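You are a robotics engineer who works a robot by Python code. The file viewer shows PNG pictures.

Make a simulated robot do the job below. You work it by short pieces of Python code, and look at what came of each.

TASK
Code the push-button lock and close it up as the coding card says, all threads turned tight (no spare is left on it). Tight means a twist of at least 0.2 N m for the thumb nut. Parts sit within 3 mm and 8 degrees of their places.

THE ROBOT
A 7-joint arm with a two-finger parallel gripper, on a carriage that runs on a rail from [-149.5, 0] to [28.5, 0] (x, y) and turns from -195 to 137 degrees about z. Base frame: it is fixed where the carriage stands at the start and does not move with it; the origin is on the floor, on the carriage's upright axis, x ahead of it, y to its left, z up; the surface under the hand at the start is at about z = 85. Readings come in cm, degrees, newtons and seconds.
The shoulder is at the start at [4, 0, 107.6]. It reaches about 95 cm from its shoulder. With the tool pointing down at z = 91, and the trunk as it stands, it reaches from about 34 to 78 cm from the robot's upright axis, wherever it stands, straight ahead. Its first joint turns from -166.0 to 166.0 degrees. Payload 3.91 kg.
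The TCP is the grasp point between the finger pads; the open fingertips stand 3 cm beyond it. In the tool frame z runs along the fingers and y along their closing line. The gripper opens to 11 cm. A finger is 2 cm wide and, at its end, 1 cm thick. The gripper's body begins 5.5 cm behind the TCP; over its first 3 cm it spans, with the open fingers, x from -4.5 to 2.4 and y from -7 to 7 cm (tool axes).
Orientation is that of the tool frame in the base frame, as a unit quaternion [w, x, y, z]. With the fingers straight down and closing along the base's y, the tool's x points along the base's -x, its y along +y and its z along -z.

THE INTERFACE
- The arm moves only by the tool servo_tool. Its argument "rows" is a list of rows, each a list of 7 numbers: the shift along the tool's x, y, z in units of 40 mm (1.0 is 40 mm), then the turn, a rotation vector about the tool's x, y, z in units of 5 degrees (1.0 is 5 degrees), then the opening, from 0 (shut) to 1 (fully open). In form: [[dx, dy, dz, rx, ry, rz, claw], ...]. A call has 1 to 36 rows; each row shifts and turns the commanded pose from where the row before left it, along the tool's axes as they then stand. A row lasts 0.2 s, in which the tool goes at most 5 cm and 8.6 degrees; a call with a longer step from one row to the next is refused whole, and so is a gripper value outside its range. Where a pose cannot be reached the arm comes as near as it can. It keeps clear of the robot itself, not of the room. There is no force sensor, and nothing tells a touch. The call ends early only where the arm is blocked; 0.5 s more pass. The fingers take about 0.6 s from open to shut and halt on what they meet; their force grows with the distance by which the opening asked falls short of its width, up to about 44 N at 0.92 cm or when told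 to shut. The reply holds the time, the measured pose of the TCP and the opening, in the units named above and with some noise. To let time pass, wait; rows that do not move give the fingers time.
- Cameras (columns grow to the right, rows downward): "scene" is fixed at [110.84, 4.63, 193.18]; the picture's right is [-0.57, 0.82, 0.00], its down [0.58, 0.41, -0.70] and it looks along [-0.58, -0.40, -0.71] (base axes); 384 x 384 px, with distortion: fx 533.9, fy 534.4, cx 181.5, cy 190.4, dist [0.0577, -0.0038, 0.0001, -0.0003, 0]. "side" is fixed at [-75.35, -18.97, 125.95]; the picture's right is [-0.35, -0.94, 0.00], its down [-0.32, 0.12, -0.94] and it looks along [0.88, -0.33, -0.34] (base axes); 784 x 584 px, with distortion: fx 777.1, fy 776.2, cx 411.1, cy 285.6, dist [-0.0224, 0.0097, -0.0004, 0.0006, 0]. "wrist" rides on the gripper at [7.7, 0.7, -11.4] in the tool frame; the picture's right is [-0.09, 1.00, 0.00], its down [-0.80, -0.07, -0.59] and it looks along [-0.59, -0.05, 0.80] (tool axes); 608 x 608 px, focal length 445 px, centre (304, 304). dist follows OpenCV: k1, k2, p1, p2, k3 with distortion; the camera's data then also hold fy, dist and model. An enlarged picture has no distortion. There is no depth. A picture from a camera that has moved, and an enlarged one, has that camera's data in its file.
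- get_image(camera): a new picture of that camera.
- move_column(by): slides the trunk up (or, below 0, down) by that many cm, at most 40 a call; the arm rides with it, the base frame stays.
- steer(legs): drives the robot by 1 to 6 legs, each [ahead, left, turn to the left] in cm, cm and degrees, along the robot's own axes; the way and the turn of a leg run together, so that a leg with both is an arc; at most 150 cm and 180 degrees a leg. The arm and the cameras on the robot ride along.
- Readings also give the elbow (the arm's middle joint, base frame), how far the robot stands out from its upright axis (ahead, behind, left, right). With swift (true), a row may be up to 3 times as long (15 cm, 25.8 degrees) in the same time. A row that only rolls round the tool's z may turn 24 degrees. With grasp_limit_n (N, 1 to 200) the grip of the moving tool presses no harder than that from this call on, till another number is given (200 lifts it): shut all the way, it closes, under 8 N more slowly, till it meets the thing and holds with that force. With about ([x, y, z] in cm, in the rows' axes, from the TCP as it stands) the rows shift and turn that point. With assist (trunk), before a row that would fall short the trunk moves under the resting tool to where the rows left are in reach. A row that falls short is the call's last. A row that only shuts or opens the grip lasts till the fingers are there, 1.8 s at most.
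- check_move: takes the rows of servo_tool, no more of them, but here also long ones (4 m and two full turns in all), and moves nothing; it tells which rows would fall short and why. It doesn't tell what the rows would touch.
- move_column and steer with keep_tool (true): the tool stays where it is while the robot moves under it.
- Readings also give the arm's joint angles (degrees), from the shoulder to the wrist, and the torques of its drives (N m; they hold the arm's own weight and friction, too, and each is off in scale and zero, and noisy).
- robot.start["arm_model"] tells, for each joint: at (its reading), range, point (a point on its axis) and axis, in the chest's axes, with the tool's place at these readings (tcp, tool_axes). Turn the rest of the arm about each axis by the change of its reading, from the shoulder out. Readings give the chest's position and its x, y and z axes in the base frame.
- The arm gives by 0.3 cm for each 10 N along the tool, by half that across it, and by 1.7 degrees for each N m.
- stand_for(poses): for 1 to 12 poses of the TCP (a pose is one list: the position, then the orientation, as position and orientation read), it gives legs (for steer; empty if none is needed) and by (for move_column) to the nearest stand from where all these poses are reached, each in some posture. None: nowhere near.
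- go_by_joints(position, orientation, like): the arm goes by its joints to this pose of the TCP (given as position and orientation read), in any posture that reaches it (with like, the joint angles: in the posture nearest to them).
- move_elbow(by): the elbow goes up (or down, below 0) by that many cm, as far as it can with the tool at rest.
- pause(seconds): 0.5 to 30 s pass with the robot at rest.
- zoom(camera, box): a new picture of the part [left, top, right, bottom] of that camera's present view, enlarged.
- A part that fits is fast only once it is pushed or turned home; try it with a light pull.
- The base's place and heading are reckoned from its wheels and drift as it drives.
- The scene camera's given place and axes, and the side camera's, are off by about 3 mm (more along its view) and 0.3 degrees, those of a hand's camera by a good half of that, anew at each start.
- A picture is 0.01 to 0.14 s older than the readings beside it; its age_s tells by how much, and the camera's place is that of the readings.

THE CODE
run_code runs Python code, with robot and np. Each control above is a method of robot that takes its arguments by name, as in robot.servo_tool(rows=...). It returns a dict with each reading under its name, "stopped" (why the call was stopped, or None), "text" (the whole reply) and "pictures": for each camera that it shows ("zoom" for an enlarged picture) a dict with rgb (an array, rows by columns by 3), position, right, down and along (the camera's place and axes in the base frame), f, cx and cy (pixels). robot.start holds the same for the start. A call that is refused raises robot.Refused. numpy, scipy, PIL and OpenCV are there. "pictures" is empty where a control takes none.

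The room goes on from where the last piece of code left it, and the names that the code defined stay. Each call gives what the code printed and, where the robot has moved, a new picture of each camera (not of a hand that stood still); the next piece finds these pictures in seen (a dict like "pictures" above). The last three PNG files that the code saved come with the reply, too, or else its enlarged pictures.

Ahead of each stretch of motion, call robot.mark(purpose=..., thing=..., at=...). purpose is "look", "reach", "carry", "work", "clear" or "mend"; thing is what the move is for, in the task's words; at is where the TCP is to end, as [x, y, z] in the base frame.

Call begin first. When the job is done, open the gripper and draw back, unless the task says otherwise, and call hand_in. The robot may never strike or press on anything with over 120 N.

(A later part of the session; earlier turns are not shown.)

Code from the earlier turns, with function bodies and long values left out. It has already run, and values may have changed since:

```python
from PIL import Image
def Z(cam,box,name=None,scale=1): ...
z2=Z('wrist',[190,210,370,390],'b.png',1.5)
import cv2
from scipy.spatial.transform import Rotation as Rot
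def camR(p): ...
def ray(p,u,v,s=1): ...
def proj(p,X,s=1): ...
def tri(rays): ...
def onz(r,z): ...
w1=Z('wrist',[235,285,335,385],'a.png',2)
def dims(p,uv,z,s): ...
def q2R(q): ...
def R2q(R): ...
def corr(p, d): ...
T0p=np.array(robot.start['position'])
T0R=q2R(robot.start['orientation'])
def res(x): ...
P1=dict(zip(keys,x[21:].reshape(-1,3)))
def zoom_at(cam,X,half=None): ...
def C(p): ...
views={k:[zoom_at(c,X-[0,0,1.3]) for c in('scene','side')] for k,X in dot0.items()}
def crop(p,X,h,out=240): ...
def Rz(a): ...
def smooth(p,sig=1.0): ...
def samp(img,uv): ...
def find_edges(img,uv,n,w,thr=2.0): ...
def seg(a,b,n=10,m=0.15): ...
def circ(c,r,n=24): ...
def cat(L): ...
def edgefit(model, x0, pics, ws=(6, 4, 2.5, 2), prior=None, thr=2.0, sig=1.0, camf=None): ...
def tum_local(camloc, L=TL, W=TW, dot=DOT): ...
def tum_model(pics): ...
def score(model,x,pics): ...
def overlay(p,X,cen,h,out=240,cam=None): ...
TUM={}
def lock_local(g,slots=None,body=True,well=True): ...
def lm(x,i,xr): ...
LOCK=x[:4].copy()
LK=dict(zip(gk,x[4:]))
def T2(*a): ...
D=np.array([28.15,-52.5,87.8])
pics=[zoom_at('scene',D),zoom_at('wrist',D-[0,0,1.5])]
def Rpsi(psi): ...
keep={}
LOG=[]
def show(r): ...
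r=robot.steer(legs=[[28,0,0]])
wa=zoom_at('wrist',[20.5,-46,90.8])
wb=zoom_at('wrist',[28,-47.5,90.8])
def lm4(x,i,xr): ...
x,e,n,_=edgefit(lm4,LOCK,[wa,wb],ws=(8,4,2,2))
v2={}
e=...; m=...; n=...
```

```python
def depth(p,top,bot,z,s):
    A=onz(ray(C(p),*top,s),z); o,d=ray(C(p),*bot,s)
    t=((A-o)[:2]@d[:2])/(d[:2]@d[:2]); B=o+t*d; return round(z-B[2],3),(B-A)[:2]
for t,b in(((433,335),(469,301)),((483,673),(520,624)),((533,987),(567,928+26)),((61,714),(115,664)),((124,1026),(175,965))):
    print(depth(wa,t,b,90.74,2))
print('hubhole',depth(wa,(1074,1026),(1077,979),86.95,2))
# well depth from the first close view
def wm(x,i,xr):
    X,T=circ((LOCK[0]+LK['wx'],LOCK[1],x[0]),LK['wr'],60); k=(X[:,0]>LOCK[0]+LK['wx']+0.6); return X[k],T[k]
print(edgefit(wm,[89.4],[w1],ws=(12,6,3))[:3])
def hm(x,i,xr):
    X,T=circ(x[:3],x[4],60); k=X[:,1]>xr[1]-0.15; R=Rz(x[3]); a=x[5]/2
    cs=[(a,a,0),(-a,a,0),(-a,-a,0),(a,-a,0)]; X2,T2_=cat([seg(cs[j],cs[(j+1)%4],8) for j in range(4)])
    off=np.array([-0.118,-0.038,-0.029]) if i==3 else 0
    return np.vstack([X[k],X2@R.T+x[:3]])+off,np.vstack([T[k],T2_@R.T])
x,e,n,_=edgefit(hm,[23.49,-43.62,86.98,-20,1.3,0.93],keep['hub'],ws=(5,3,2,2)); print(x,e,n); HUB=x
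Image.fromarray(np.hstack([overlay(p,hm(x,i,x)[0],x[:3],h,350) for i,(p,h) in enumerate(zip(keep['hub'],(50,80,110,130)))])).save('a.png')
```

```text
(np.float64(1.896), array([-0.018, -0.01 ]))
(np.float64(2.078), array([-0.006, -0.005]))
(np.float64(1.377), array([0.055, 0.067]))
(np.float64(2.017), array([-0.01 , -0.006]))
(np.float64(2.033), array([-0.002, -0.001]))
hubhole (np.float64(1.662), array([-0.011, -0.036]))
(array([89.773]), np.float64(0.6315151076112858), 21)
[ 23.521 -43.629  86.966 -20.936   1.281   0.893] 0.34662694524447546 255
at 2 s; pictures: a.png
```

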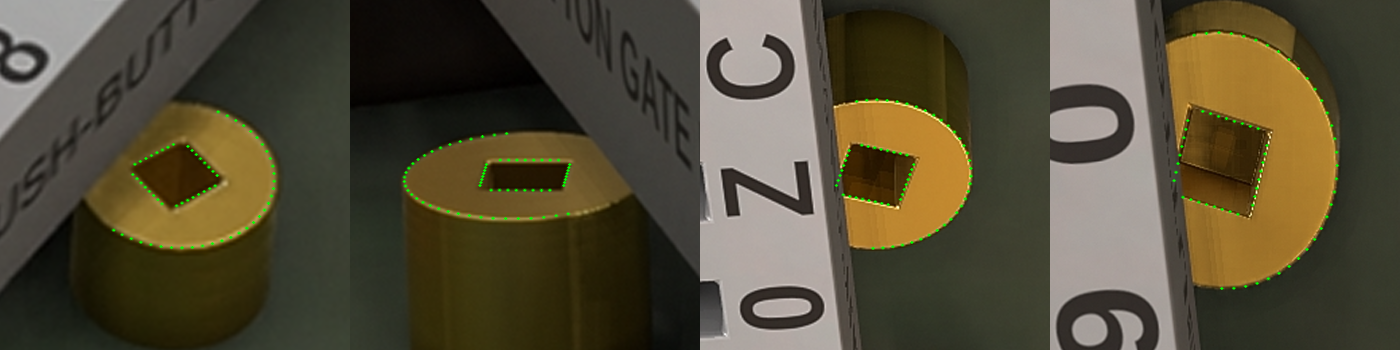

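```python
OFF=np.array([-0.115,-0.04,-0.015])   # world model -> readings frame
ST=dict(p=np.array([23.44,-41.68,119.08]),R=Rpsi(180),w=11.0,psi=180.0)
def tiltR(psi,tilt=0.0):  # tilt about the tool's y
    return Rpsi(psi)@Rot.from_euler('y',tilt,degrees=True).as_matrix()
def build(wps,ease=True,wmax=8.2):
    # wps: dicts p, R (rotation matrix) or psi, w, v (cm a row), r (corner radius)
    P=[ST['p']]+[np.array(w['p'],float) for w in wps]
    psi=[ST['psi']]; W=[ST['w']]; E=[Rot.from_matrix(Rpsi(ST['psi']).T@ST['R']).as_rotvec(degrees=True)]
    for w in wps:
        psi.append(w.get('psi',psi[-1])); W.append(w.get('w',W[-1])); E.append(np.array(w.get('e',E[-1]),float))
    Q=np.c_[np.array(P),psi,np.array(E),W,[wps[0].get('v',3)]+[w.get('v',3) for w in wps]]
    D=[Q[0].copy()]
    def line(a,b,v):
        for t in np.linspace(0,1,60)[1:]:
            q=a+(b-a)*t; q[8]=v; D.append(q)
    cur=Q[0]
    for i in range(1,len(Q)):
        r=wps[i-1].get('r',0) if i<len(Q)-1 else 0
        if r>0:
            l1=np.linalg.norm(Q[i,:3]-Q[i-1,:3]); l2=np.linalg.norm(Q[i+1,:3]-Q[i,:3])
            a=Q[i]+(Q[i-1]-Q[i])*min(r/max(l1,1e-6),1.0 if i==1 else .5); b=Q[i]+(Q[i+1]-Q[i])*min(r/max(l2,1e-6),1.0 if i==len(Q)-2 else .5)
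            line(cur,a,Q[i,8])
            for t in np.linspace(0,1,40)[1:]:
                q=(1-t)**2*a+2*t*(1-t)*Q[i]+t*t*b; q[8]=Q[i,8]*(1-t)+Q[i+1,8]*t; D.append(q)
            cur=b
        else: line(cur,Q[i],Q[i,8]); cur=Q[i]
    D=np.array(D); d=np.diff(D,axis=0)
    c=np.maximum.reduce([np.linalg.norm(d[:,:3],axis=1)/D[1:,8],(np.hypot(d[:,3],np.linalg.norm(d[:,4:7],axis=1)))/wmax,np.abs(d[:,7])/3.0])+1e-9
    s=np.r_[0,np.cumsum(c)]; n=int(np.ceil(s[-1]-1e-6))
    steps=np.ones(max(n,1))
    if ease and n>=2: steps=np.r_[0.5,np.ones(n-1),0.5]
    u=np.cumsum(steps)/steps.sum()*s[-1]
    return [np.array([np.interp(t,s,D[:,j]) for j in range(8)]) for t in u]
def hold(q,n=1,w=None):
    q=q.copy()
    if w is not None: q[7]=w
    return [q.copy() for _ in range(n)]
def qR(q): return Rpsi(q[3])@Rot.from_rotvec(q[4:7],degrees=True).as_matrix()
def setst(q): ST.update(p=q[:3].copy(),R=qR(q),w=q[7],psi=q[3])
def curq(): return np.r_[ST['p'],ST['psi'],Rot.from_matrix(Rpsi(ST['psi']).T@ST['R']).as_rotvec(degrees=True),ST['w']]
def to_rows(qs):
    p,R=ST['p'],ST['R']; rows=[]
    for q in qs:
        R2=qR(q); rows.append([float(v) for v in np.r_[R.T@(q[:3]-p)/4,Rot.from_matrix(R.T@R2).as_rotvec(degrees=True)/5,np.clip(q[7]/11,0,1)]]); p,R=q[:3],R2
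    return rows
def chain(*parts):
    # parts: waypoint lists or ('hold',n,w)
    sv=dict(ST); qs=[]
    for pt in parts:
        qs+=hold(curq(),pt[1],pt[2]) if isinstance(pt,tuple) else build(pt)
        setst(qs[-1])
    ST.update(sv); return qs
LAST={}
def run(qs,quiet=False,**kw):
    assert len(qs)<=36,len(qs)
    r=robot.servo_tool(rows=to_rows(qs),**kw); setst(qs[-1]); LAST['r']=r
    LOG.append({k:v for k,v in r.items() if k not in('pictures','text')}); LOG[-1]['cmd']=qs[-1].copy()
    e=np.array(r['position'])-ST['p']; er=Rot.from_matrix(q2R(r['orientation'])@ST['R'].T).as_rotvec(degrees=True)
    if not quiet or r['stopped']:
        print(f"t={r['clock']} rows={len(qs)} pos={r['position']} err={e} rot={er} w={r['gripper_width']} stopped={r['stopped']}")
        print('   J',r['joint angles'],'tq',r['joint torques'],'chest z',r['chest position'][2])
    if r['stopped']: print(r['text']); raise RuntimeError('stopped')
    return r
T=TUM['b_j'][:3]+OFF
qs=chain([dict(p=[T[0],T[1],100],psi=89.5,w=1.6,v=3,r=5),dict(p=[T[0],T[1],94.6],v=2)])
print(len(qs)); print(robot.check_move(rows=to_rows(qs))['text'])
robot.mark(purpose='reach',thing='blue tumbler',at=[T[0],T[1],90.0])
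r=run(qs); print(r['text']); print(r['pictures'].keys())
```

```text
14
every row is in reach
t=5.5 rows=14 pos=[27.87, -52.9, 94.4] err=[-0.16  -0.102 -0.2  ] rot=[ 0.163  0.161 -0.067] w=1.63 stopped=None
   J [97.8, 34.2, 4.5, 99.3, -3.6, 46.8, -0.9] tq [-0.65, -18.54, -0.27, -6.48, -0.1, -0.09, -0.12] chest z 107.63
clock: 5.5
position: [27.87, -52.9, 94.4]
orientation: [-0.002, 0.711, 0.704, 0.0]
gripper_width: 1.63
joint angles: [97.8, 34.2, 4.5, 99.3, -3.6, 46.8, -0.9]
joint torques: [-0.65, -18.54, -0.27, -6.48, -0.1, -0.09, -0.12]
elbow: [29.04, -23.89, 137.02]
joints allow a turn about the tool's z of: [220.0, -200.0]
trunk travel left (down, up): [-52.1, 6.9]
robot x, y, heading: [28.02, -0.47, 0.1]
stands out: [21.6, 198.5, 22.0, 57.7]
chest position: [27.96, 0.18, 107.63]
chest axes: [[1.0, 0.0027, 0.0], [-0.0027, 1.0, 0.0001], [0.0, -0.0001, 1.0]]
dict_keys([])
at 6 s; pictures: scene, wrist, side
```

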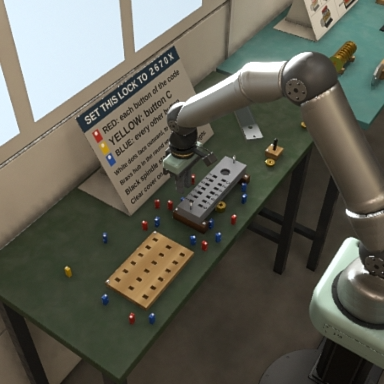

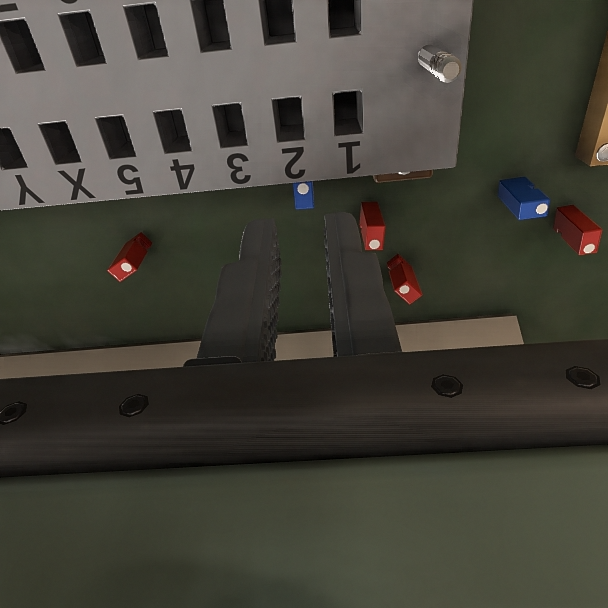

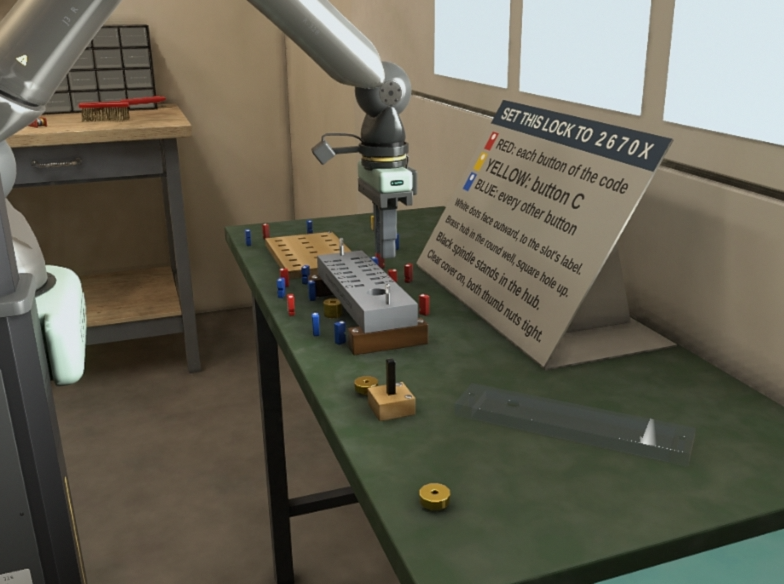

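```python
cw=C(w1); HEp=T0R.T@(cw['position']-T0p); HER=camR(cw)@T0R   # rows: camera axes in tool frame
print(HEp,HER)
def wzoom(X=None,half=50,uv=None):
    if uv is None: uv=proj(dict(position=HEp,right=HER[0],down=HER[1],along=HER[2],f=445.1,cx=304,cy=304),X)
    u,v=[int(round(min(max(a,half),608-half))) for a in uv]
    p=dict(robot.zoom(camera='wrist',box=[u-half,v-half,u+half,v+half])['pictures']['zoom']); p['cam']='wrist'; return p
def camat(p,tp,tR):
    q={k:p[k] for k in('f','cx','cy')}; q['position']=tp+tR@HEp; q['right'],q['down'],q['along']=HER@tR.T; return q
def toolof(p):
    c=C(p); tR=camR(c).T@HER; return c['position']-tR@HEp,tR
def tool_now():
    p=dict(robot.get_image(camera='wrist')['pictures']['wrist']); p['cam']='wrist'; return toolof(p)
def pose6(x,R0): return x[:3],Rot.from_rotvec(x[3:6],degrees=True).as_matrix()@R0
def locate(pics,Xfun,tp0,tR0,ws=(10,5,3,2),sr=0.15,sp=0.3):
    m=lambda x,i,xr:Xfun(i)
    x,e,n,obs=edgefit(m,np.r_[tp0,0,0,0],pics,ws=ws,camf=lambda x,i:camat(pics[i],*pose6(x,tR0)),prior=lambda x:np.r_[(x[:3]-tp0)/sp,x[3:6]/sr]*0.7)
    return (*pose6(x,tR0),x[3:6],e,n)
def lockW(**k):
    X,T=lock_local(LK,**k); R=Rz(LOCK[3]); return X@R.T+LOCK[:3],T@R.T
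tp,tR=tool_now(); print('tool by cam',tp,'reading',r['position'])
pa=wzoom(uv=(300,90),half=90); pb=wzoom(uv=(120,90),half=90); pc=wzoom(uv=(303,205))
tw,tRw,dr,e,n=locate([pa,pb],lambda i:lockW(),tp-OFF,tR); print('tool in world',tw,'OFF',tp-tw,dr,e,n)
ca=camat(pc,tw,tRw); m=tum_model([pc])
x,e,n,_=edgefit(m,TUM['b_j'],[pc],ws=(6,3,2,2),prior=lambda x:(x[2]-87.79)/0.002,camf=lambda x,i:ca); print(x,x-TUM['b_j'],e,n)
ft=np.array([[sx*0.973,sy*(1.63/2+0.1),3] for sx in(1,-1) for sy in(1,-1)])@tRw.T+tw
Image.fromarray(np.hstack([overlay(pc,np.vstack([m(x,0,x)[0],ft]),x[:3],300,700,ca),overlay(pa,lockW()[0],[28,-48,90.8],300,700,camat(pa,tw,tRw))])).save('a.png')
```

```text
[  7.681   0.755 -11.313] [[-0.089  0.996 -0.001]
 [-0.802 -0.072 -0.593]
 [-0.591 -0.052  0.805]]
tool by cam [ 27.958 -53.     94.452] reading [27.87, -52.9, 94.4]
tool in world [ 28.065 -52.904  94.515] OFF [-0.107 -0.096 -0.062] [-0.423 -0.444  0.068] 0.5503488022589785 201
[ 28.191 -52.776  87.79   88.945] [ 0.046 -0.018 -0.006 -0.806] 0.6460605599649034 68
at 6 s; pictures: a.png
```

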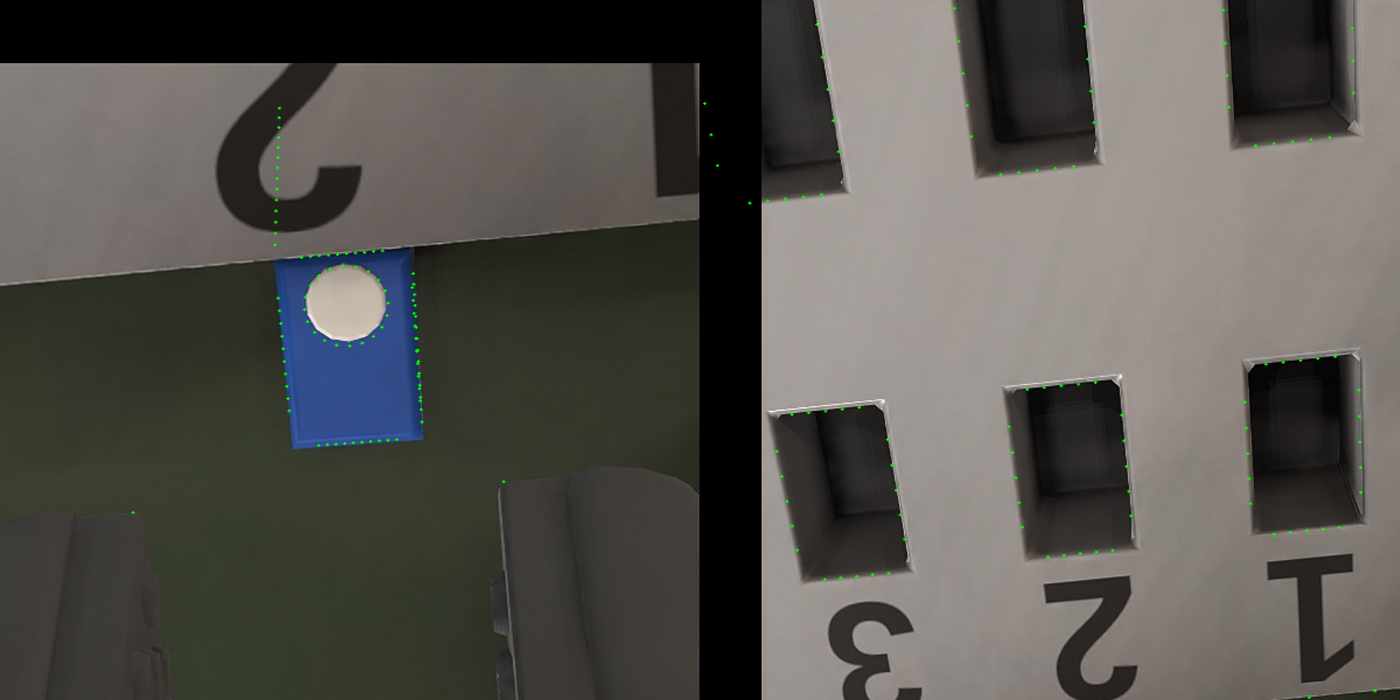

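```python
BV=0.04
def rect_hole(c,a,b,cam,n=5,m=0.2,bv=BV):
    out=[]
    for ax,sg in((0,1),(0,-1),(1,1),(1,-1)):
        h=(a,b)[ax]; l=(a,b)[1-ax]
        vis=sg*(cam[ax]-c[ax])<h     # wall faces the camera
        hh,z=(h+bv/2,-bv/2) if vis else (h,-bv)
        A=np.array(c,float);B=A.copy(); A[ax]+=sg*hh;B[ax]+=sg*hh;A[1-ax]-=l;B[1-ax]+=l;A[2]+=z;B[2]+=z
        out.append(seg(A,B,n,m))
    return out
def slotW(i,s): return LOCK[:3]+Rz(LOCK[3])@np.array([(3-i)*1.9,s*1.4,0])
FILLED={}
def lock_edges(cam,skip=(),well=True):
    R=Rz(LOCK[3]); cl=R.T@(cam-LOCK[:3]); out=[]
    for i in range(7):
        for s in(1,-1):
            if (i,s) in FILLED or (i,s) in skip: continue
            out+=rect_hole([(3-i)*1.9,s*1.4,0],0.46,0.66,cl,7)
    if well: out.append(circ((-8.9,0,-0.02),1.37,40))
    for s in(1,-1): out.append(seg((9.3,s*3.49,-0.01),(-14.7,s*3.49,-0.01),50,0.02))
    for xx in(9.29,-14.69): out.append(seg((xx,3.5,-0.01),(xx,-3.5,-0.01),20,0.05))
    X,T=cat(out); return X@R.T+LOCK[:3],T@R.T
DOT=(0.30,0.24)
def tum_local(c,low=True,bv=0.04):
    a,b=0.6,0.4; out=[]; vis={}
    for ax,sg in((0,1),(0,-1),(1,1),(1,-1)):
        h=(a,b)[ax]; l=(a,b)[1-ax]; v=sg*c[ax]>h+0.08*np.linalg.norm(c); vis[ax,sg]=sg*c[ax]>h
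        hh,z=(h-bv/2,-bv/2) if v else (h,-bv)
        A=np.zeros(3);B=A.copy(); A[ax]=B[ax]=sg*hh; A[1-ax]=-l;B[1-ax]=l;A[2]=B[2]=z; out.append(seg(A,B,10,0.15))
    if low:
      for sx in(1,-1):
        for sy in(1,-1):
            if vis[0,sx]!=vis[1,sy]:
                pts_=[np.array([sx*a,sy*(b-bv)]),np.array([sx*(a-bv),sy*b])]
                ang=lambda q:abs(np.cross(np.r_[-c[:2],0],np.r_[q-c[:2],0])[2])/np.linalg.norm(q-c[:2])
                q=max(pts_,key=ang); out.append(seg((*q,-0.15),(*q,-2.7),16,0.03))
    out.append(circ((DOT[0],0,0.02),DOT[1],24)); return cat(out)
for nm,pics,t0 in(('start',[w1,z2],0*OFF),('stand',[wa,wb],OFF),('now',[pa,pb],OFF)):
    tp_,tR_=toolof(pics[0]); cam=C(pics[0])['position']-t0; E=lock_edges(cam)
    for sr in(0.05,1):
        tw,tRw,dr,e,n=locate(pics,lambda i:E,tp_-t0,tR_,sr=sr,ws=(6,4,3,2)); print(nm,sr,tw,tp_-tw,dr,tR_.T@dr,round(e,2),n)
tw,tRw,dr,e,n=locate([pa,pb],lambda i:E,tp-OFF,tR,sr=0.05,ws=(6,4,3,2))
ca=camat(pc,tw,tRw)
def tm1(x,i,xr):
    X,T=tum_local(Rz(xr[3]).T@(ca['position']-xr[:3]),low=False); R=Rz(x[3]); return X@R.T+x[:3],T@R.T
x,e,n,_=edgefit(tm1,TUM['b_j'],[pc],ws=(6,3,2,2),prior=lambda x:(x[2]-87.77)/0.002,camf=lambda x,i:ca); print(x,x-TUM['b_j'],e,n)
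Image.fromarray(np.hstack([overlay(pc,tm1(x,0,x)[0],x[:3],150,700,ca),overlay(pa,E[0],[28,-48,90.8],300,700,camat(pa,tw,tRw))])).save('a.png')
```

```text
start 0.05 [ -4.531 -41.658 119.157] [-0.039 -0.012 -0.057] [ 0.009  0.106 -0.028] [-0.009  0.106  0.028] 0.39 666
start 1 [ -4.517 -41.692 119.199] [-0.053  0.022 -0.099] [ 0.089  0.153 -0.037] [-0.088  0.153  0.037] 0.39 666
stand 0.05 [ 23.548 -41.383 118.979] [-0.163 -0.251  0.048] [-0.434  0.025 -0.074] [0.434 0.026 0.073] 0.5 441
stand 1 [ 23.614 -41.392 119.   ] [-0.228 -0.243  0.027] [-0.412  0.16  -0.087] [0.412 0.161 0.086] 0.51 440
now 0.05 [ 28.087 -52.955  94.433] [-0.129 -0.045  0.019] [-0.018  0.008 -0.012] [ 0.008 -0.018  0.012] 0.51 280
now 1 [ 28.088 -52.951  94.434] [-0.13  -0.049  0.018] [-0.095  0.042 -0.016] [ 0.041 -0.095  0.017] 0.49 281
[ 28.162 -52.748  87.77   88.905] [ 0.017  0.01  -0.026 -0.846] 0.3996257051162303 55
at 6 s; pictures: a.png
```

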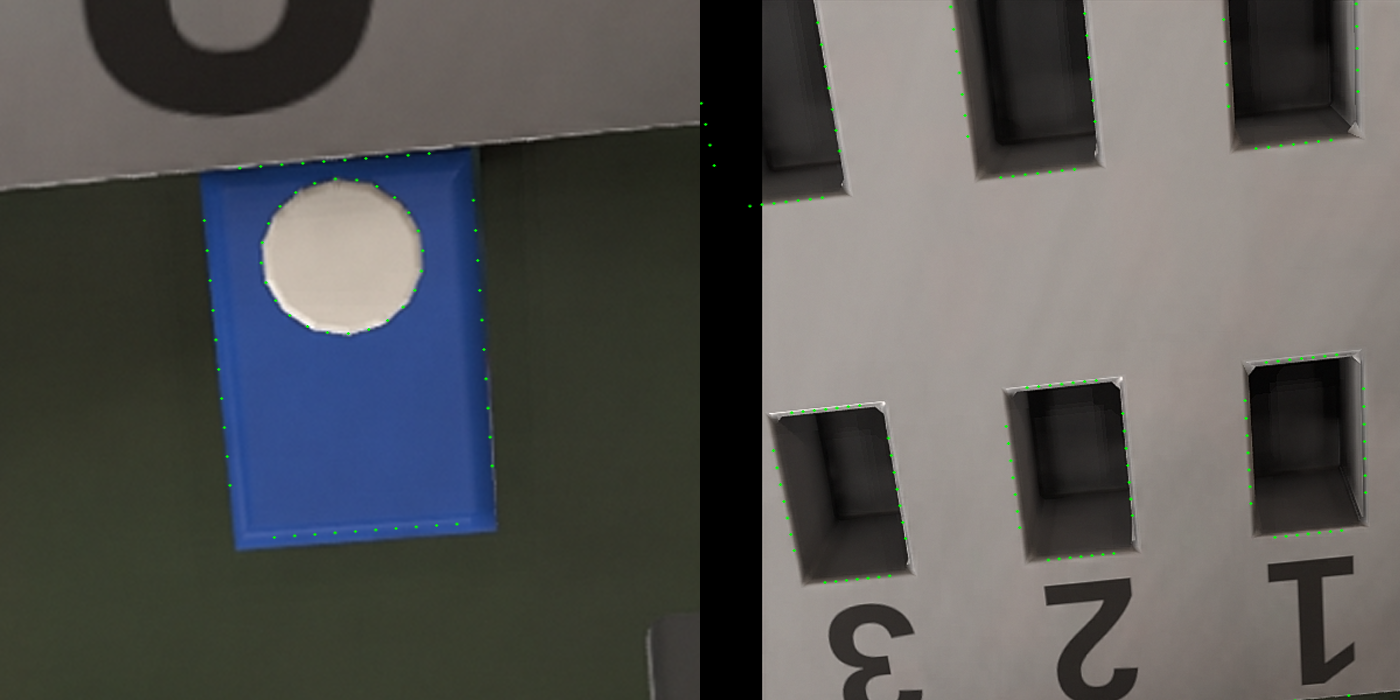

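```python
def tum_local(c,low=True,bv=0.04):
    a,b=0.6,0.4; out=[]; vis={}
    for ax,sg in((0,1),(0,-1),(1,1),(1,-1)):
        h=(a,b)[ax]; l=(a,b)[1-ax]; v=sg*c[ax]>h+0.08*np.linalg.norm(c); vis[ax,sg]=sg*c[ax]>h
        hh,z=(h-0.01,-0.01) if v else (h,-0.005)
        A=np.zeros(3);B=A.copy(); A[ax]=B[ax]=sg*hh; A[1-ax]=-l;B[1-ax]=l;A[2]=B[2]=z; out.append(seg(A,B,10,0.15))
    if low:
      for sx in(1,-1):
        for sy in(1,-1):
            if vis[0,sx]!=vis[1,sy]: out.append(seg((sx*a,sy*b,-0.15),(sx*a,sy*b,-2.7),16,0.03))
    out.append(circ((DOT[0],0,0.02),DOT[1],24)); return cat(out)
def strong(r,k=36): return np.tile(np.atleast_1d(r)/np.sqrt(k),k)
def locate(pics,Xfun,tp0,tR0,ws=(10,5,3,2),sr=0.05,sp=0.3):
    m=lambda x,i,xr:Xfun(i)
    x,e,n,obs=edgefit(m,np.r_[tp0,0,0,0],pics,ws=ws,camf=lambda x,i:camat(pics[i],*pose6(x,tR0)),prior=lambda x:strong(np.r_[(x[:3]-tp0)/sp,x[3:6]/sr]*1.5))
    return (*pose6(x,tR0),x[3:6],e,n)
ZT=87.77; GD=0.78; ZG=ZT-GD+3
tgt=ST['p']+np.array([28.16,-52.755,ZG])-tw
print(tgt)
r=run(chain([dict(p=np.r_[tgt[:2],ST['p'][2]-1.0],psi=89.1,v=1.0,r=0.5),dict(p=tgt,v=1.2)],('hold',1,None),('hold',1,0.0)),grasp_limit_n=15)
tp,tR=tool_now(); print(tp,tp-ST['p'])
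pc=wzoom(uv=(303,245),half=60); Image.fromarray(pc['rgb']).save('a.png')
```

```text
[ 28.103 -52.598  90.157]
t=7.6 rows=7 pos=[28.07, -52.56, 90.01] err=[-0.033  0.038 -0.147] rot=[ 0.244  0.079 -0.072] w=0.72 stopped=None
   J [98.2, 38.1, 5.1, 101.1, -5.0, 41.2, 0.6] tq [-0.51, -18.64, -0.21, -6.37, -0.02, 0.07, -0.03] chest z 107.67
[ 28.17  -52.641  90.115] [ 0.067 -0.043 -0.042]
at 8 s; pictures: scene, wrist, side, a.png
```

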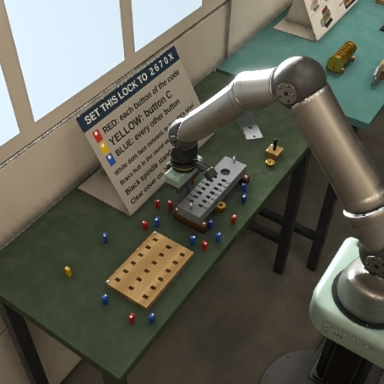

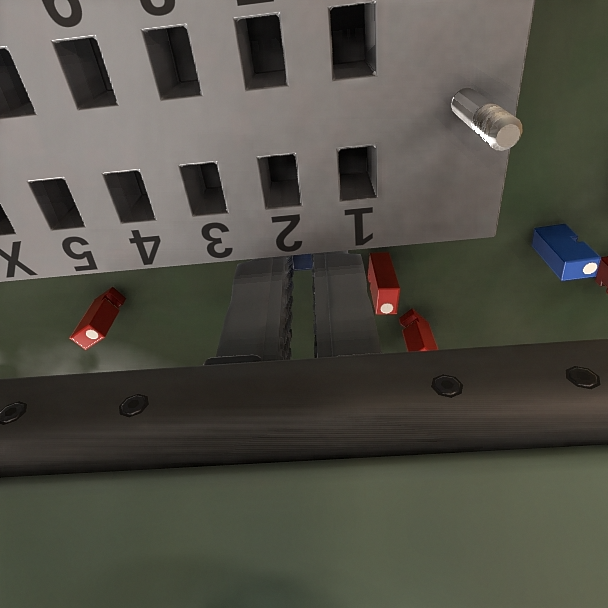

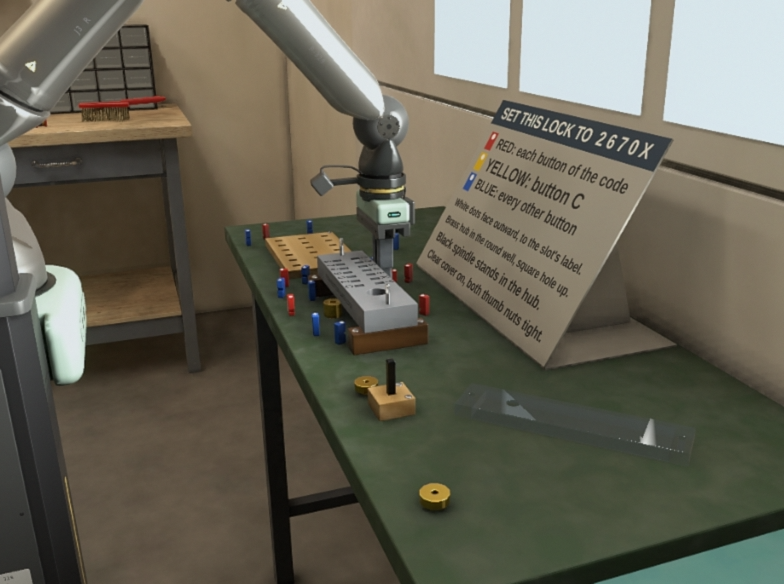

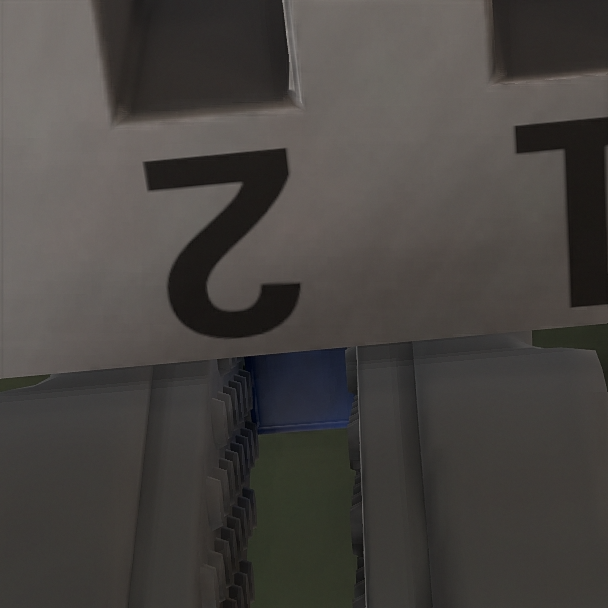

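```python
TRK=[]
def where(uvs=((300,110),(110,130)),half=100,skip=(),off=None):
    pics=[wzoom(uv=u,half=half) for u in uvs]; tp,tR=toolof(pics[0]); o=OFF if off is None else off
    E=lock_edges(C(pics[0])['position']-o,skip)
    tw,tRw,dr,e,n=locate(pics,lambda i:E,tp-o,tR)
    TRK.append((ST['p'].copy(),ST['psi'],tw,tp,np.array(LAST['r']['position'])))
    print('tool in world',tw,'cmd-true',ST['p']-tw,'cam-true',tp-tw,'read-true',np.array(LAST['r']['position'])-tw,'dr',dr,round(e,2),n)
    return tw,tRw,pics,E
tw,tRw,_,_=where()
zin=tw[2]-ZT; print('top of tumbler in tool z',zin)
S=slotW(2,1); bias=np.array([-0.05,0.1,0.12])
robot.mark(purpose='carry',thing='blue tumbler to slot 8',at=list(S+[0,0,3.2]))
H=S+bias+[0,0,zin+3+0.4]
r=run(chain([dict(p=np.r_[ST['p'][:2],98.2],v=2.2,r=1.3),dict(p=np.r_[H[:2],98.2],psi=90,v=2.5,r=1.3),dict(p=H,v=1.0)]))
tw,tRw,_,_=where(uvs=((300,150),(110,170),(300,320)))
pc=wzoom(uv=(303,235),half=50); Image.fromarray(pc['rgb']).resize((1216,1216),Image.LANCZOS).save('a.png')
```

```text
tool in world [ 28.203 -52.572  90.03 ] cmd-true [-0.1   -0.025  0.128] cam-true [-0.033 -0.069  0.086] read-true [-0.133  0.012 -0.02 ] dr [-0.006 -0.009 -0.061] 0.3 441
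top of tumbler in tool z 2.2595861643838475
t=9.8 rows=9 pos=[26.03, -45.93, 96.55] err=[-0.076  0.098  0.002] rot=[0.    0.162 0.243] w=0.72 stopped=None
   J [101.0, 24.2, 4.4, 112.7, -2.8, 43.1, -5.1] tq [-0.63, -15.14, -0.56, -6.16, -0.11, -0.08, -0.02] chest z 107.67
tool in world [ 26.134 -45.948  96.557] cmd-true [-0.028 -0.079 -0.009] cam-true [-0.035  0.012  0.107] read-true [-0.104  0.018 -0.007] dr [-0.03  -0.026 -0.001] 0.24 543
at 10 s; pictures: scene, wrist, side, a.png
```

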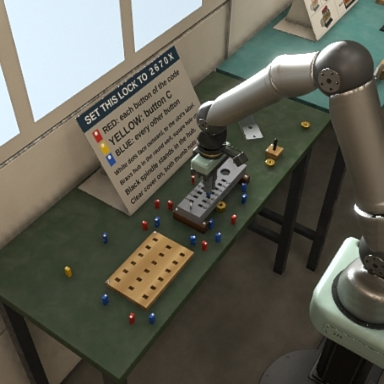

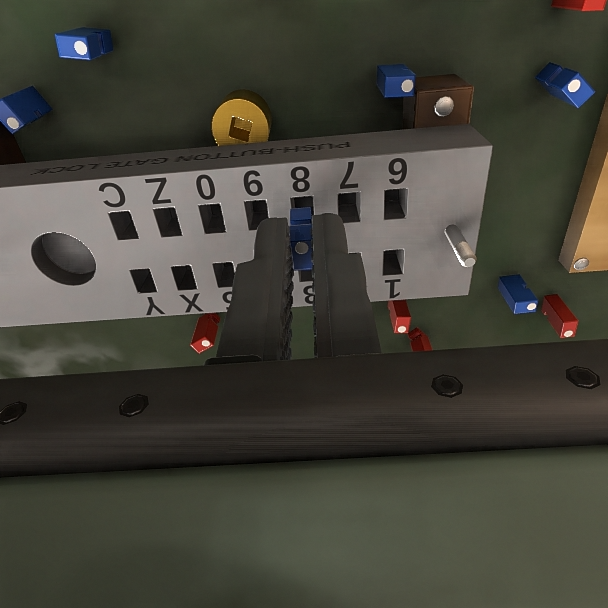

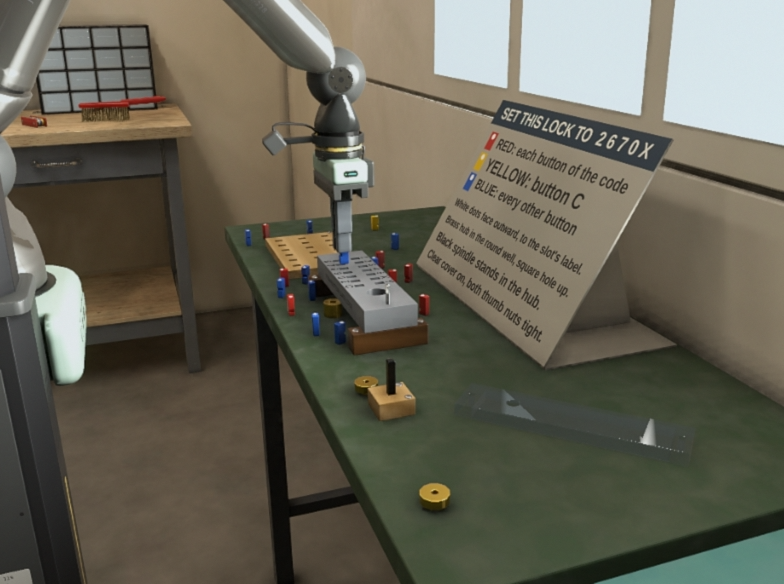

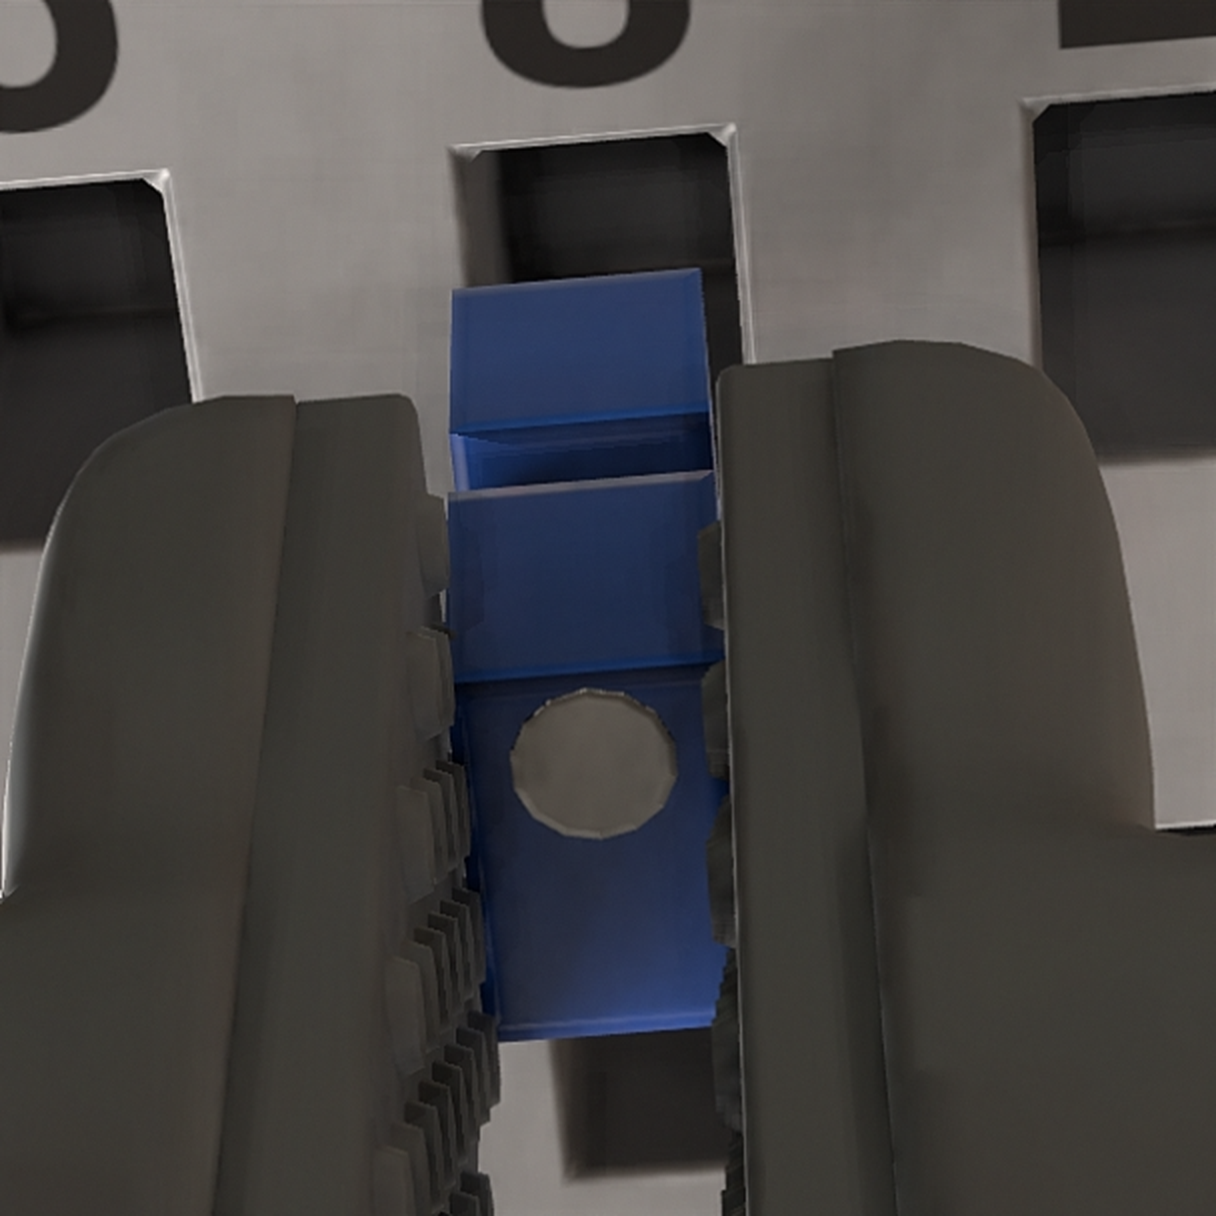

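```python
ps=zoom_at('side',S+[0,0,1]); 
CH=0.15
def inhand_model(x,xr,camloc_fn,dotyaw):
    pass
def held_edges(c):
    X,T=tum_local(c); out=[(X,T)]
    for ax,sg in((0,1),(0,-1),(1,1),(1,-1)):
        h=(0.6,0.4)[ax]; l=(0.6,0.4)[1-ax]
        if sg*c[ax]>3:
            A=np.zeros(3);B=A.copy(); A[ax]=B[ax]=sg*h; A[1-ax]=-l;B[1-ax]=l;A[2]=B[2]=-3+CH; out.append(seg(A,B,20,0.15))
    return cat(out)
FL=np.diag([1.,-1,-1])
def held_pose(x,yaw0):  # in tool frame: x = top centre (3), rotvec (3, deg)
    return x[:3],Rot.from_rotvec(x[3:6],degrees=True).as_matrix()@Rz(yaw0)@FL
def fit_held(p,yaw0,zin,sz=0.02,x0=None):
    cam=camat(p,np.zeros(3),np.eye(3))
    def m(x,i,xr):
        t,R=held_pose(xr,yaw0); X,T=held_edges(R.T@(HEp-t)); t,R=held_pose(x,yaw0); return X@R.T+t,T@R.T
    def sc(x):
        X,T=m(x,0,x); uv=proj(cam,X); d=proj(cam,X+0.01*T)-uv; d/=np.linalg.norm(d,axis=1)[:,None]; n=np.c_[-d[:,1],d[:,0]]; im=smooth(p,2.0)
        return np.sqrt(np.linalg.norm(samp(im,(uv+2*n)[None])-samp(im,(uv-2*n)[None]),axis=2)).mean()
    if x0 is None: x0=max([np.array([a,b,zin,0,0,0]) for a in np.arange(-.4,.41,.02) for b in(-.04,-.02,0,.02,.04)],key=sc)
    x,e,n,_=edgefit(m,x0,[p],ws=(8,5,3,2),camf=lambda x,i:cam,prior=lambda x:strong([(x[2]-zin)/sz,x[3]/0.3,x[4]/2,x[5]/2]),thr=1.5)
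    return x,e,n,overlay(p,m(x,0,x)[0],[0,0,3.3],190,600,cam)
for sz in(0.005,1):
    xh,e,n,im=fit_held(pc,0,zin,sz); print(xh,e,n)
xh,e,n,im=fit_held(pc,0,zin,0.005)
t,R=held_pose(xh,0); foot=tw+tRw@(t+R@[0,0,-3]); print('foot-slot',foot-S,'axis',tRw@R[:,2],'yaw',np.degrees(np.arctan2(*(tRw@R[:,0])[1::-1])))
cs=np.array([[a,b,z] for a in(.6,-.6) for b in(.4,-.4) for z in np.linspace(-3,-1,6)])
Image.fromarray(np.hstack([im,overlay(ps,np.vstack([tw+(t+cs@R.T)@tRw.T,lock_edges(C(ps)['position'])[0]]),S+[0,0,0.7],70,600)])).save('a.png')
```

```text
[ 0.216  0.017  2.26   0.002 -0.422  2.474] 0.03512607216748258 213
[-0.237 -0.018  3.065  0.438  2.137  1.538] 0.1780475789506054 223
foot-slot [-0.01   0.359  0.528] axis [0.001 0.01  1.   ] yaw 87.69928309638772
at 10 s; pictures: a.png
```

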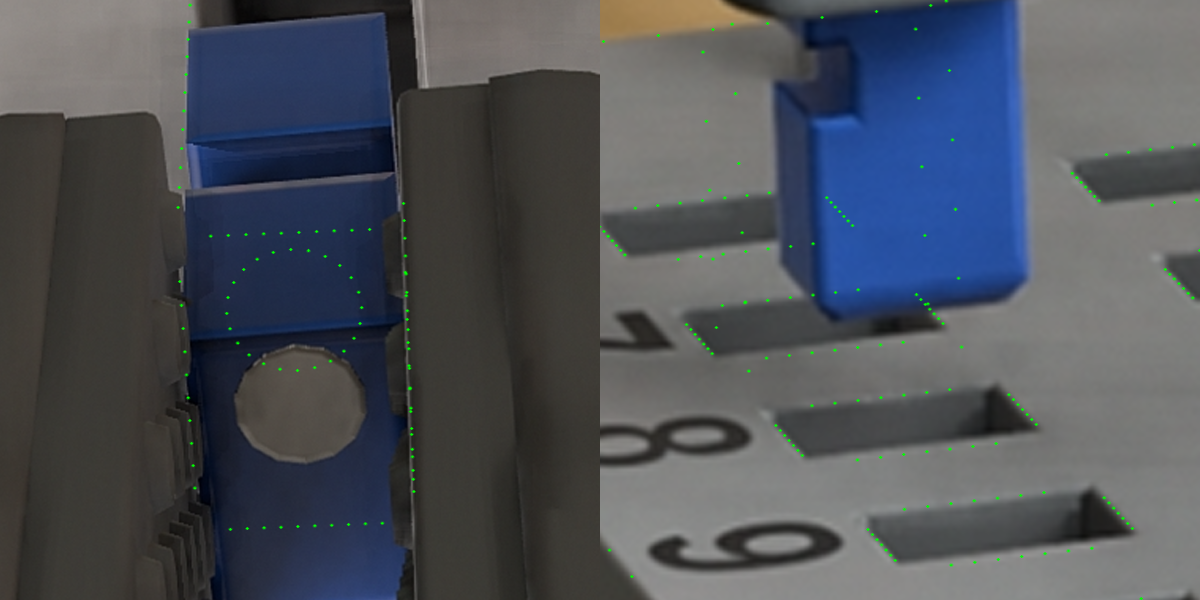

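```python
CH=0.1
def sat(p):
    if 'sat' not in p:
        a=cv2.GaussianBlur(p['rgb'].astype(np.float32),(0,0),1.5); p['sat']=(a.max(2)-a.min(2))/(a.max(2)+8)
    return p['sat']
def side_edges(c,zmax=-1.1):
    a,b=0.6,0.4; out=[]; vis={(ax,sg):sg*c[ax]>(a,b)[ax] for ax in(0,1) for sg in(1,-1)}
    for sx in(1,-1):
        for sy in(1,-1):
            if vis[0,sx]!=vis[1,sy]: out.append(seg((sx*a,sy*b,zmax),(sx*a,sy*b,-2.85),16,0.02))
    for (ax,sg),v in vis.items():
        if v and abs(c[ax])>0.5*np.linalg.norm(c):
            h=(a,b)[ax]-CH; l=(a,b)[1-ax]-CH; A=np.zeros(3);B=A.copy(); A[ax]=B[ax]=sg*h; A[1-ax]=-l;B[1-ax]=l;A[2]=B[2]=-3; out.append(seg(A,B,24,0.05))
    return cat(out)
def wrist_edges(c):
    a,b=0.6,0.4; out=[]; ax=0 if abs(c[0])>abs(c[1]) else 1; sg=np.sign(c[ax]); h=(a,b)[ax]; l=(a,b)[1-ax]
    def P(u,v,z):
        A=np.zeros(3); A[ax]=u;A[1-ax]=v;A[2]=z; return A
    out.append(seg(P(-sg*h,-l,-.005),P(-sg*h,l,-.005),20,0.15)); out.append(seg(P(sg*h,-l,-3+CH),P(sg*h,l,-3+CH),24,0.1))
    for s in(1,-1): out.append(seg(P(sg*h,s*l,-1.3),P(sg*h,s*l,-2.85),16,0.02))
    out.append(circ((DOT[0],0,0.02),DOT[1],30)); return cat(out)
def side_cam(ps):
    c=C(ps); E=lock_edges(c['position'])
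    def cf(x,i):
        q=dict(c); q['cx']=c['cx']+x[0]; q['cy']=c['cy']+x[1]; return q
    x,e,n,_=edgefit(lambda x,i,xr:E,[0,0],[ps],ws=(3,2,2),camf=cf); return cf(x,0),x
def fit_held(pw,ps,tw,tRw,yaw0,zin,useside=True):
    cw_=camat(pw,tw,tRw); cs_,dsc=side_cam(ps); cams_=[cw_,cs_]
    def W(x):
        t,R=held_pose(x,yaw0); return tw+tRw@t,tRw@R
    def m(x,i,xr):
        t,R=W(xr); X,T=(wrist_edges,side_edges)[i](R.T@(cams_[i]['position']-t)); t,R=W(x); return X@R.T+t,T@R.T
    def sc(x):
        t,R=W(x); f=lambda r:samp(sat(pw),proj(cw_,circ((DOT[0],0,0.02),r,24)[0]@R.T+t)[None]).mean()
        return f(0.27)-f(0.21)-f(0.1)
    x0=max([np.array([a,b,zin,0,0,0]) for a in np.arange(-.5,.51,.02) for b in np.arange(-.08,.081,.02)],key=sc)
    pics=[pw,ps] if useside else [pw]
    x,e,n,obs=edgefit(m,x0,pics,ws=(8,5,3,2),camf=lambda x,i:cams_[i],prior=lambda x:strong([(x[2]-zin)/0.05,x[3]/0.7,x[4]/2,x[5]/3],4),thr=1.5)
    t,R=W(x); foot=t+R@[0,0,-3]
    im=np.hstack([overlay(pw,m(x,0,x)[0],t-[0,0,1],190,500,cw_),overlay(ps,m(x,1,x)[0],foot+[0,0,0.6],75,500,cs_)])
    print('in hand',x,'res',round(e,2),n,'side shift',dsc)
    return x,t,R,foot,im
xh,t,R,foot,im=fit_held(pc,ps,tw,tRw,0,zin); Image.fromarray(im).save('a.png')
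print('foot-slot',foot-S,'axis',R[:,2],'yaw',np.degrees(np.arctan2(R[1,0],R[0,0])))
```

```text
in hand [-0.119  0.026  2.166  0.991 -0.377  0.438] res 0.62 158 side shift [0.292 0.49 ]
foot-slot [-0.051  0.025  0.623] axis [0.018 0.009 1.   ] yaw 89.73920143058562
at 10 s; pictures: a.png
```

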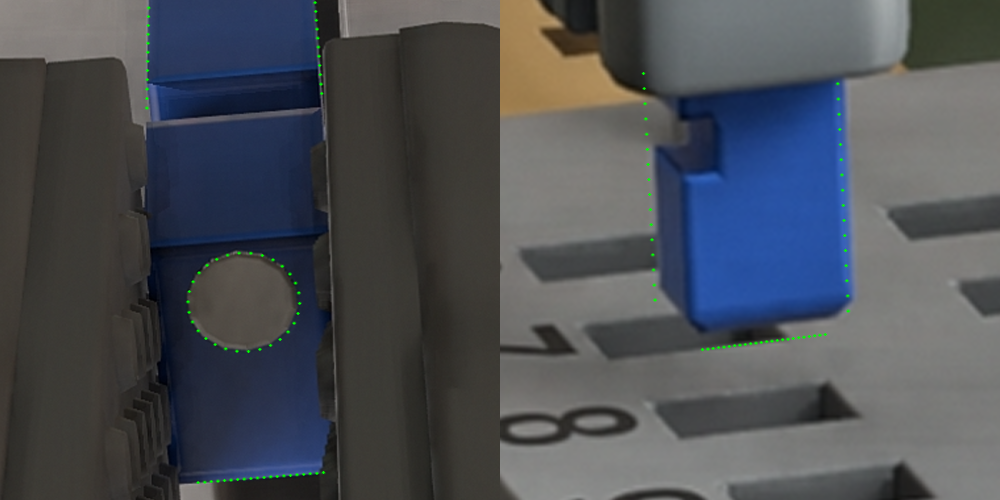

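```python
tiles=[]
for k in ['b_h','b_i','r_f','r_g','b_f']:
    p=views[k][1]; x0=TUM[k]; c=C(p); cl=Rz(x0[3]).T@(c['position']-x0[:3])
    def m(x,i,xr):
        X,T=side_edges(cl); kk=X[:,2]<-2.99; X=X[kk].copy(); X[:,2]=-x[0]; R=Rz(x0[3]); return X@R.T+np.r_[x0[:2],87.78],T[kk]@R.T
    x,e,n,_=edgefit(m,[2.82],[p],ws=(6,3,2),thr=0.8); print(k,x,e,n)
    q=dict(p); q['rgb']=(np.sqrt(p['rgb']/255.)*255).astype(np.uint8)
    tiles.append(overlay(q,m(x,0,x)[0][::4],x0[:3]-[0,0,2.4],45,300))
Image.fromarray(np.hstack(tiles)).save('a.png')
```

```text
b_h [2.784] 0.13855005391745484 24
b_i [2.781] 0.32761352607996663 48
r_f [2.793] 0.09105492191924694 24
r_g [2.784] 0.3791405259808053 48
b_f [2.797] 0.02172520734889728 24
at 10 s; pictures: a.png
```

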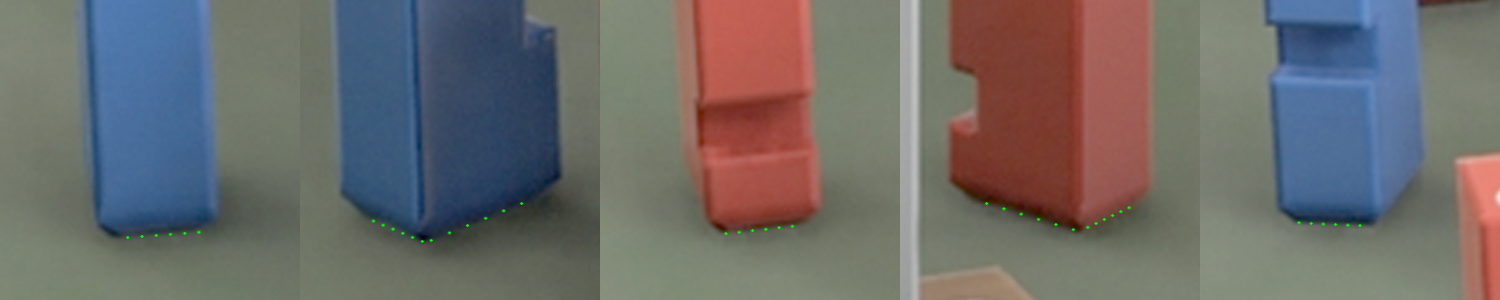

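```python
TH=2.8
def side_edges(c,zmax=-1.0):
    a,b=0.6,0.4; out=[]; vis={(ax,sg):sg*c[ax]>(a,b)[ax] for ax in(0,1) for sg in(1,-1)}
    for sx in(1,-1):
        for sy in(1,-1):
            if vis[0,sx]!=vis[1,sy]: out.append(seg((sx*(a-.01),sy*(b-.01),zmax),(sx*(a-.01),sy*(b-.01),-TH+.15),16,0.02))
    for (ax,sg),v in vis.items():
        if v and abs(c[ax])>0.5*np.linalg.norm(c):
            h=(a,b)[ax]-CH; l=(a,b)[1-ax]-CH; A=np.zeros(3);B=A.copy(); A[ax]=B[ax]=sg*h; A[1-ax]=-l;B[1-ax]=l;A[2]=B[2]=-TH+.01; out.append(seg(A,B,24,0.05))
    return cat(out)
def wrist_edges(c):
    a,b=0.6,0.4; out=[]; ax=0 if abs(c[0])>abs(c[1]) else 1; sg=np.sign(c[ax]); h=(a,b)[ax]; l=(a,b)[1-ax]
    def P(u,v,z):
        A=np.zeros(3); A[ax]=u;A[1-ax]=v;A[2]=z; return A
    out.append(seg(P(-sg*h,-l,-.005),P(-sg*h,l,-.005),20,0.15)); out.append(seg(P(sg*h,-l,-TH+CH),P(sg*h,l,-TH+CH),24,0.1))
    for s in(1,-1): out.append(seg(P(sg*h,s*l,-1.2),P(sg*h,s*l,-TH+.15),16,0.02))
    out.append(circ((DOT[0],0,0.02),DOT[1],30)); return cat(out)
def fit_held(pw,ps,tw,tRw,yaw0,zin,useside=True):
    cw_=camat(pw,tw,tRw); cs_,dsc=side_cam(ps); cams_=[cw_,cs_]
    def W(x):
        t,R=held_pose(x,yaw0); return tw+tRw@t,tRw@R
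    def m(x,i,xr):
        t,R=W(xr); X,T=(wrist_edges,side_edges)[i](R.T@(cams_[i]['position']-t)); t,R=W(x); return X@R.T+t,T@R.T
    def sc(x):
        t,R=W(x); f=lambda r:samp(sat(pw),proj(cw_,circ((DOT[0],0,0.02),r,24)[0]@R.T+t)[None]).mean()
        return f(0.27)-f(0.21)-f(0.1)
    x0=max([np.array([a,b,zin,0,0,0]) for a in np.arange(-.5,.51,.02) for b in np.arange(-.08,.081,.02)],key=sc)
    pics=[pw,ps] if useside else [pw]
    x,e,n,obs=edgefit(m,x0,pics,ws=(8,5,3,2),camf=lambda x,i:cams_[i],prior=lambda x:strong([(x[2]-zin)/0.05,x[3]/0.7,x[4]/2,x[5]/3],4),thr=1.5)
    t,R=W(x); foot=t+R@[0,0,-TH]
    im=np.hstack([overlay(pw,m(x,0,x)[0],t-[0,0,1.1],220,500,cw_),overlay(ps,m(x,1,x)[0],foot+[0,0,0.6],75,500,cs_)])
    print('in hand',x,'res',round(e,2),n,'side shift',dsc)
    return x,t,R,foot,im
xh,t,R,foot,im=fit_held(pc,ps,tw,tRw,0,zin); Image.fromarray(im).save('a.png')
print('foot-slot',foot-S,'axis',R[:,2],'yaw',np.degrees(np.arctan2(R[1,0],R[0,0])))
```

```text
in hand [-0.166  0.012  2.242  0.74  -0.548  0.358] res 0.39 173 side shift [0.292 0.49 ]
foot-slot [-0.05  -0.028  0.748] axis [0.014 0.012 1.   ] yaw 89.81961127313485
at 10 s; pictures: a.png
```

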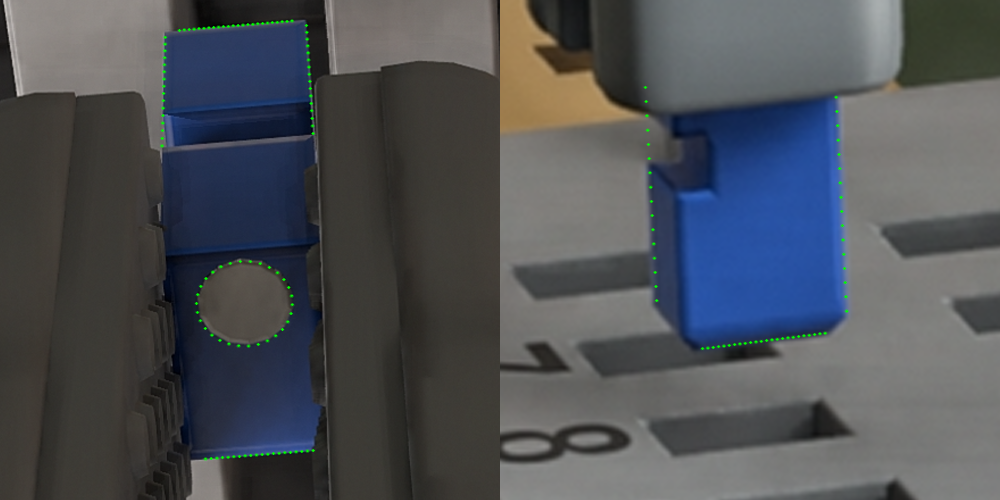

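```python
r=run(chain([dict(p=ST['p']+[0.035,0.02,-0.62],v=0.5)]))
tw,tRw,_,_=where(uvs=((300,150),(110,170),(300,320)))
pc=wzoom(uv=(303,235),half=50); ps=zoom_at('side',S+[0,0,1])
xh,t,R,foot,im=fit_held(pc,ps,tw,tRw,0,2.25); Image.fromarray(im).save('a.png')
print('foot-slot',foot-S,'axis',R[:,2],'yaw',np.degrees(np.arctan2(R[1,0],R[0,0])))
```

```text
t=10.8 rows=3 pos=[26.31, -45.82, 95.77] err=[ 0.169  0.188 -0.158] rot=[0.    0.162 0.243] w=0.72 stopped=None
   J [100.8, 24.9, 4.2, 113.1, -2.8, 42.1, -4.9] tq [-0.62, -15.74, -0.7, -6.39, -0.09, -0.05, -0.01] chest z 107.67
tool in world [ 26.254 -45.881  95.819] cmd-true [-0.112 -0.127  0.109] cam-true [-0.002 -0.059  0.071] read-true [ 0.056  0.061 -0.049] dr [-0.04  -0.039 -0.023] 0.34 552
in hand [-0.199  0.012  2.316  0.96  -0.54   0.394] res 0.59 175 side shift [0.34  0.508]
foot-slot [ 0.055  0.009 -0.065] axis [0.018 0.012 1.   ] yaw 89.80510079770993
at 11 s; pictures: scene, wrist, side, a.png
```

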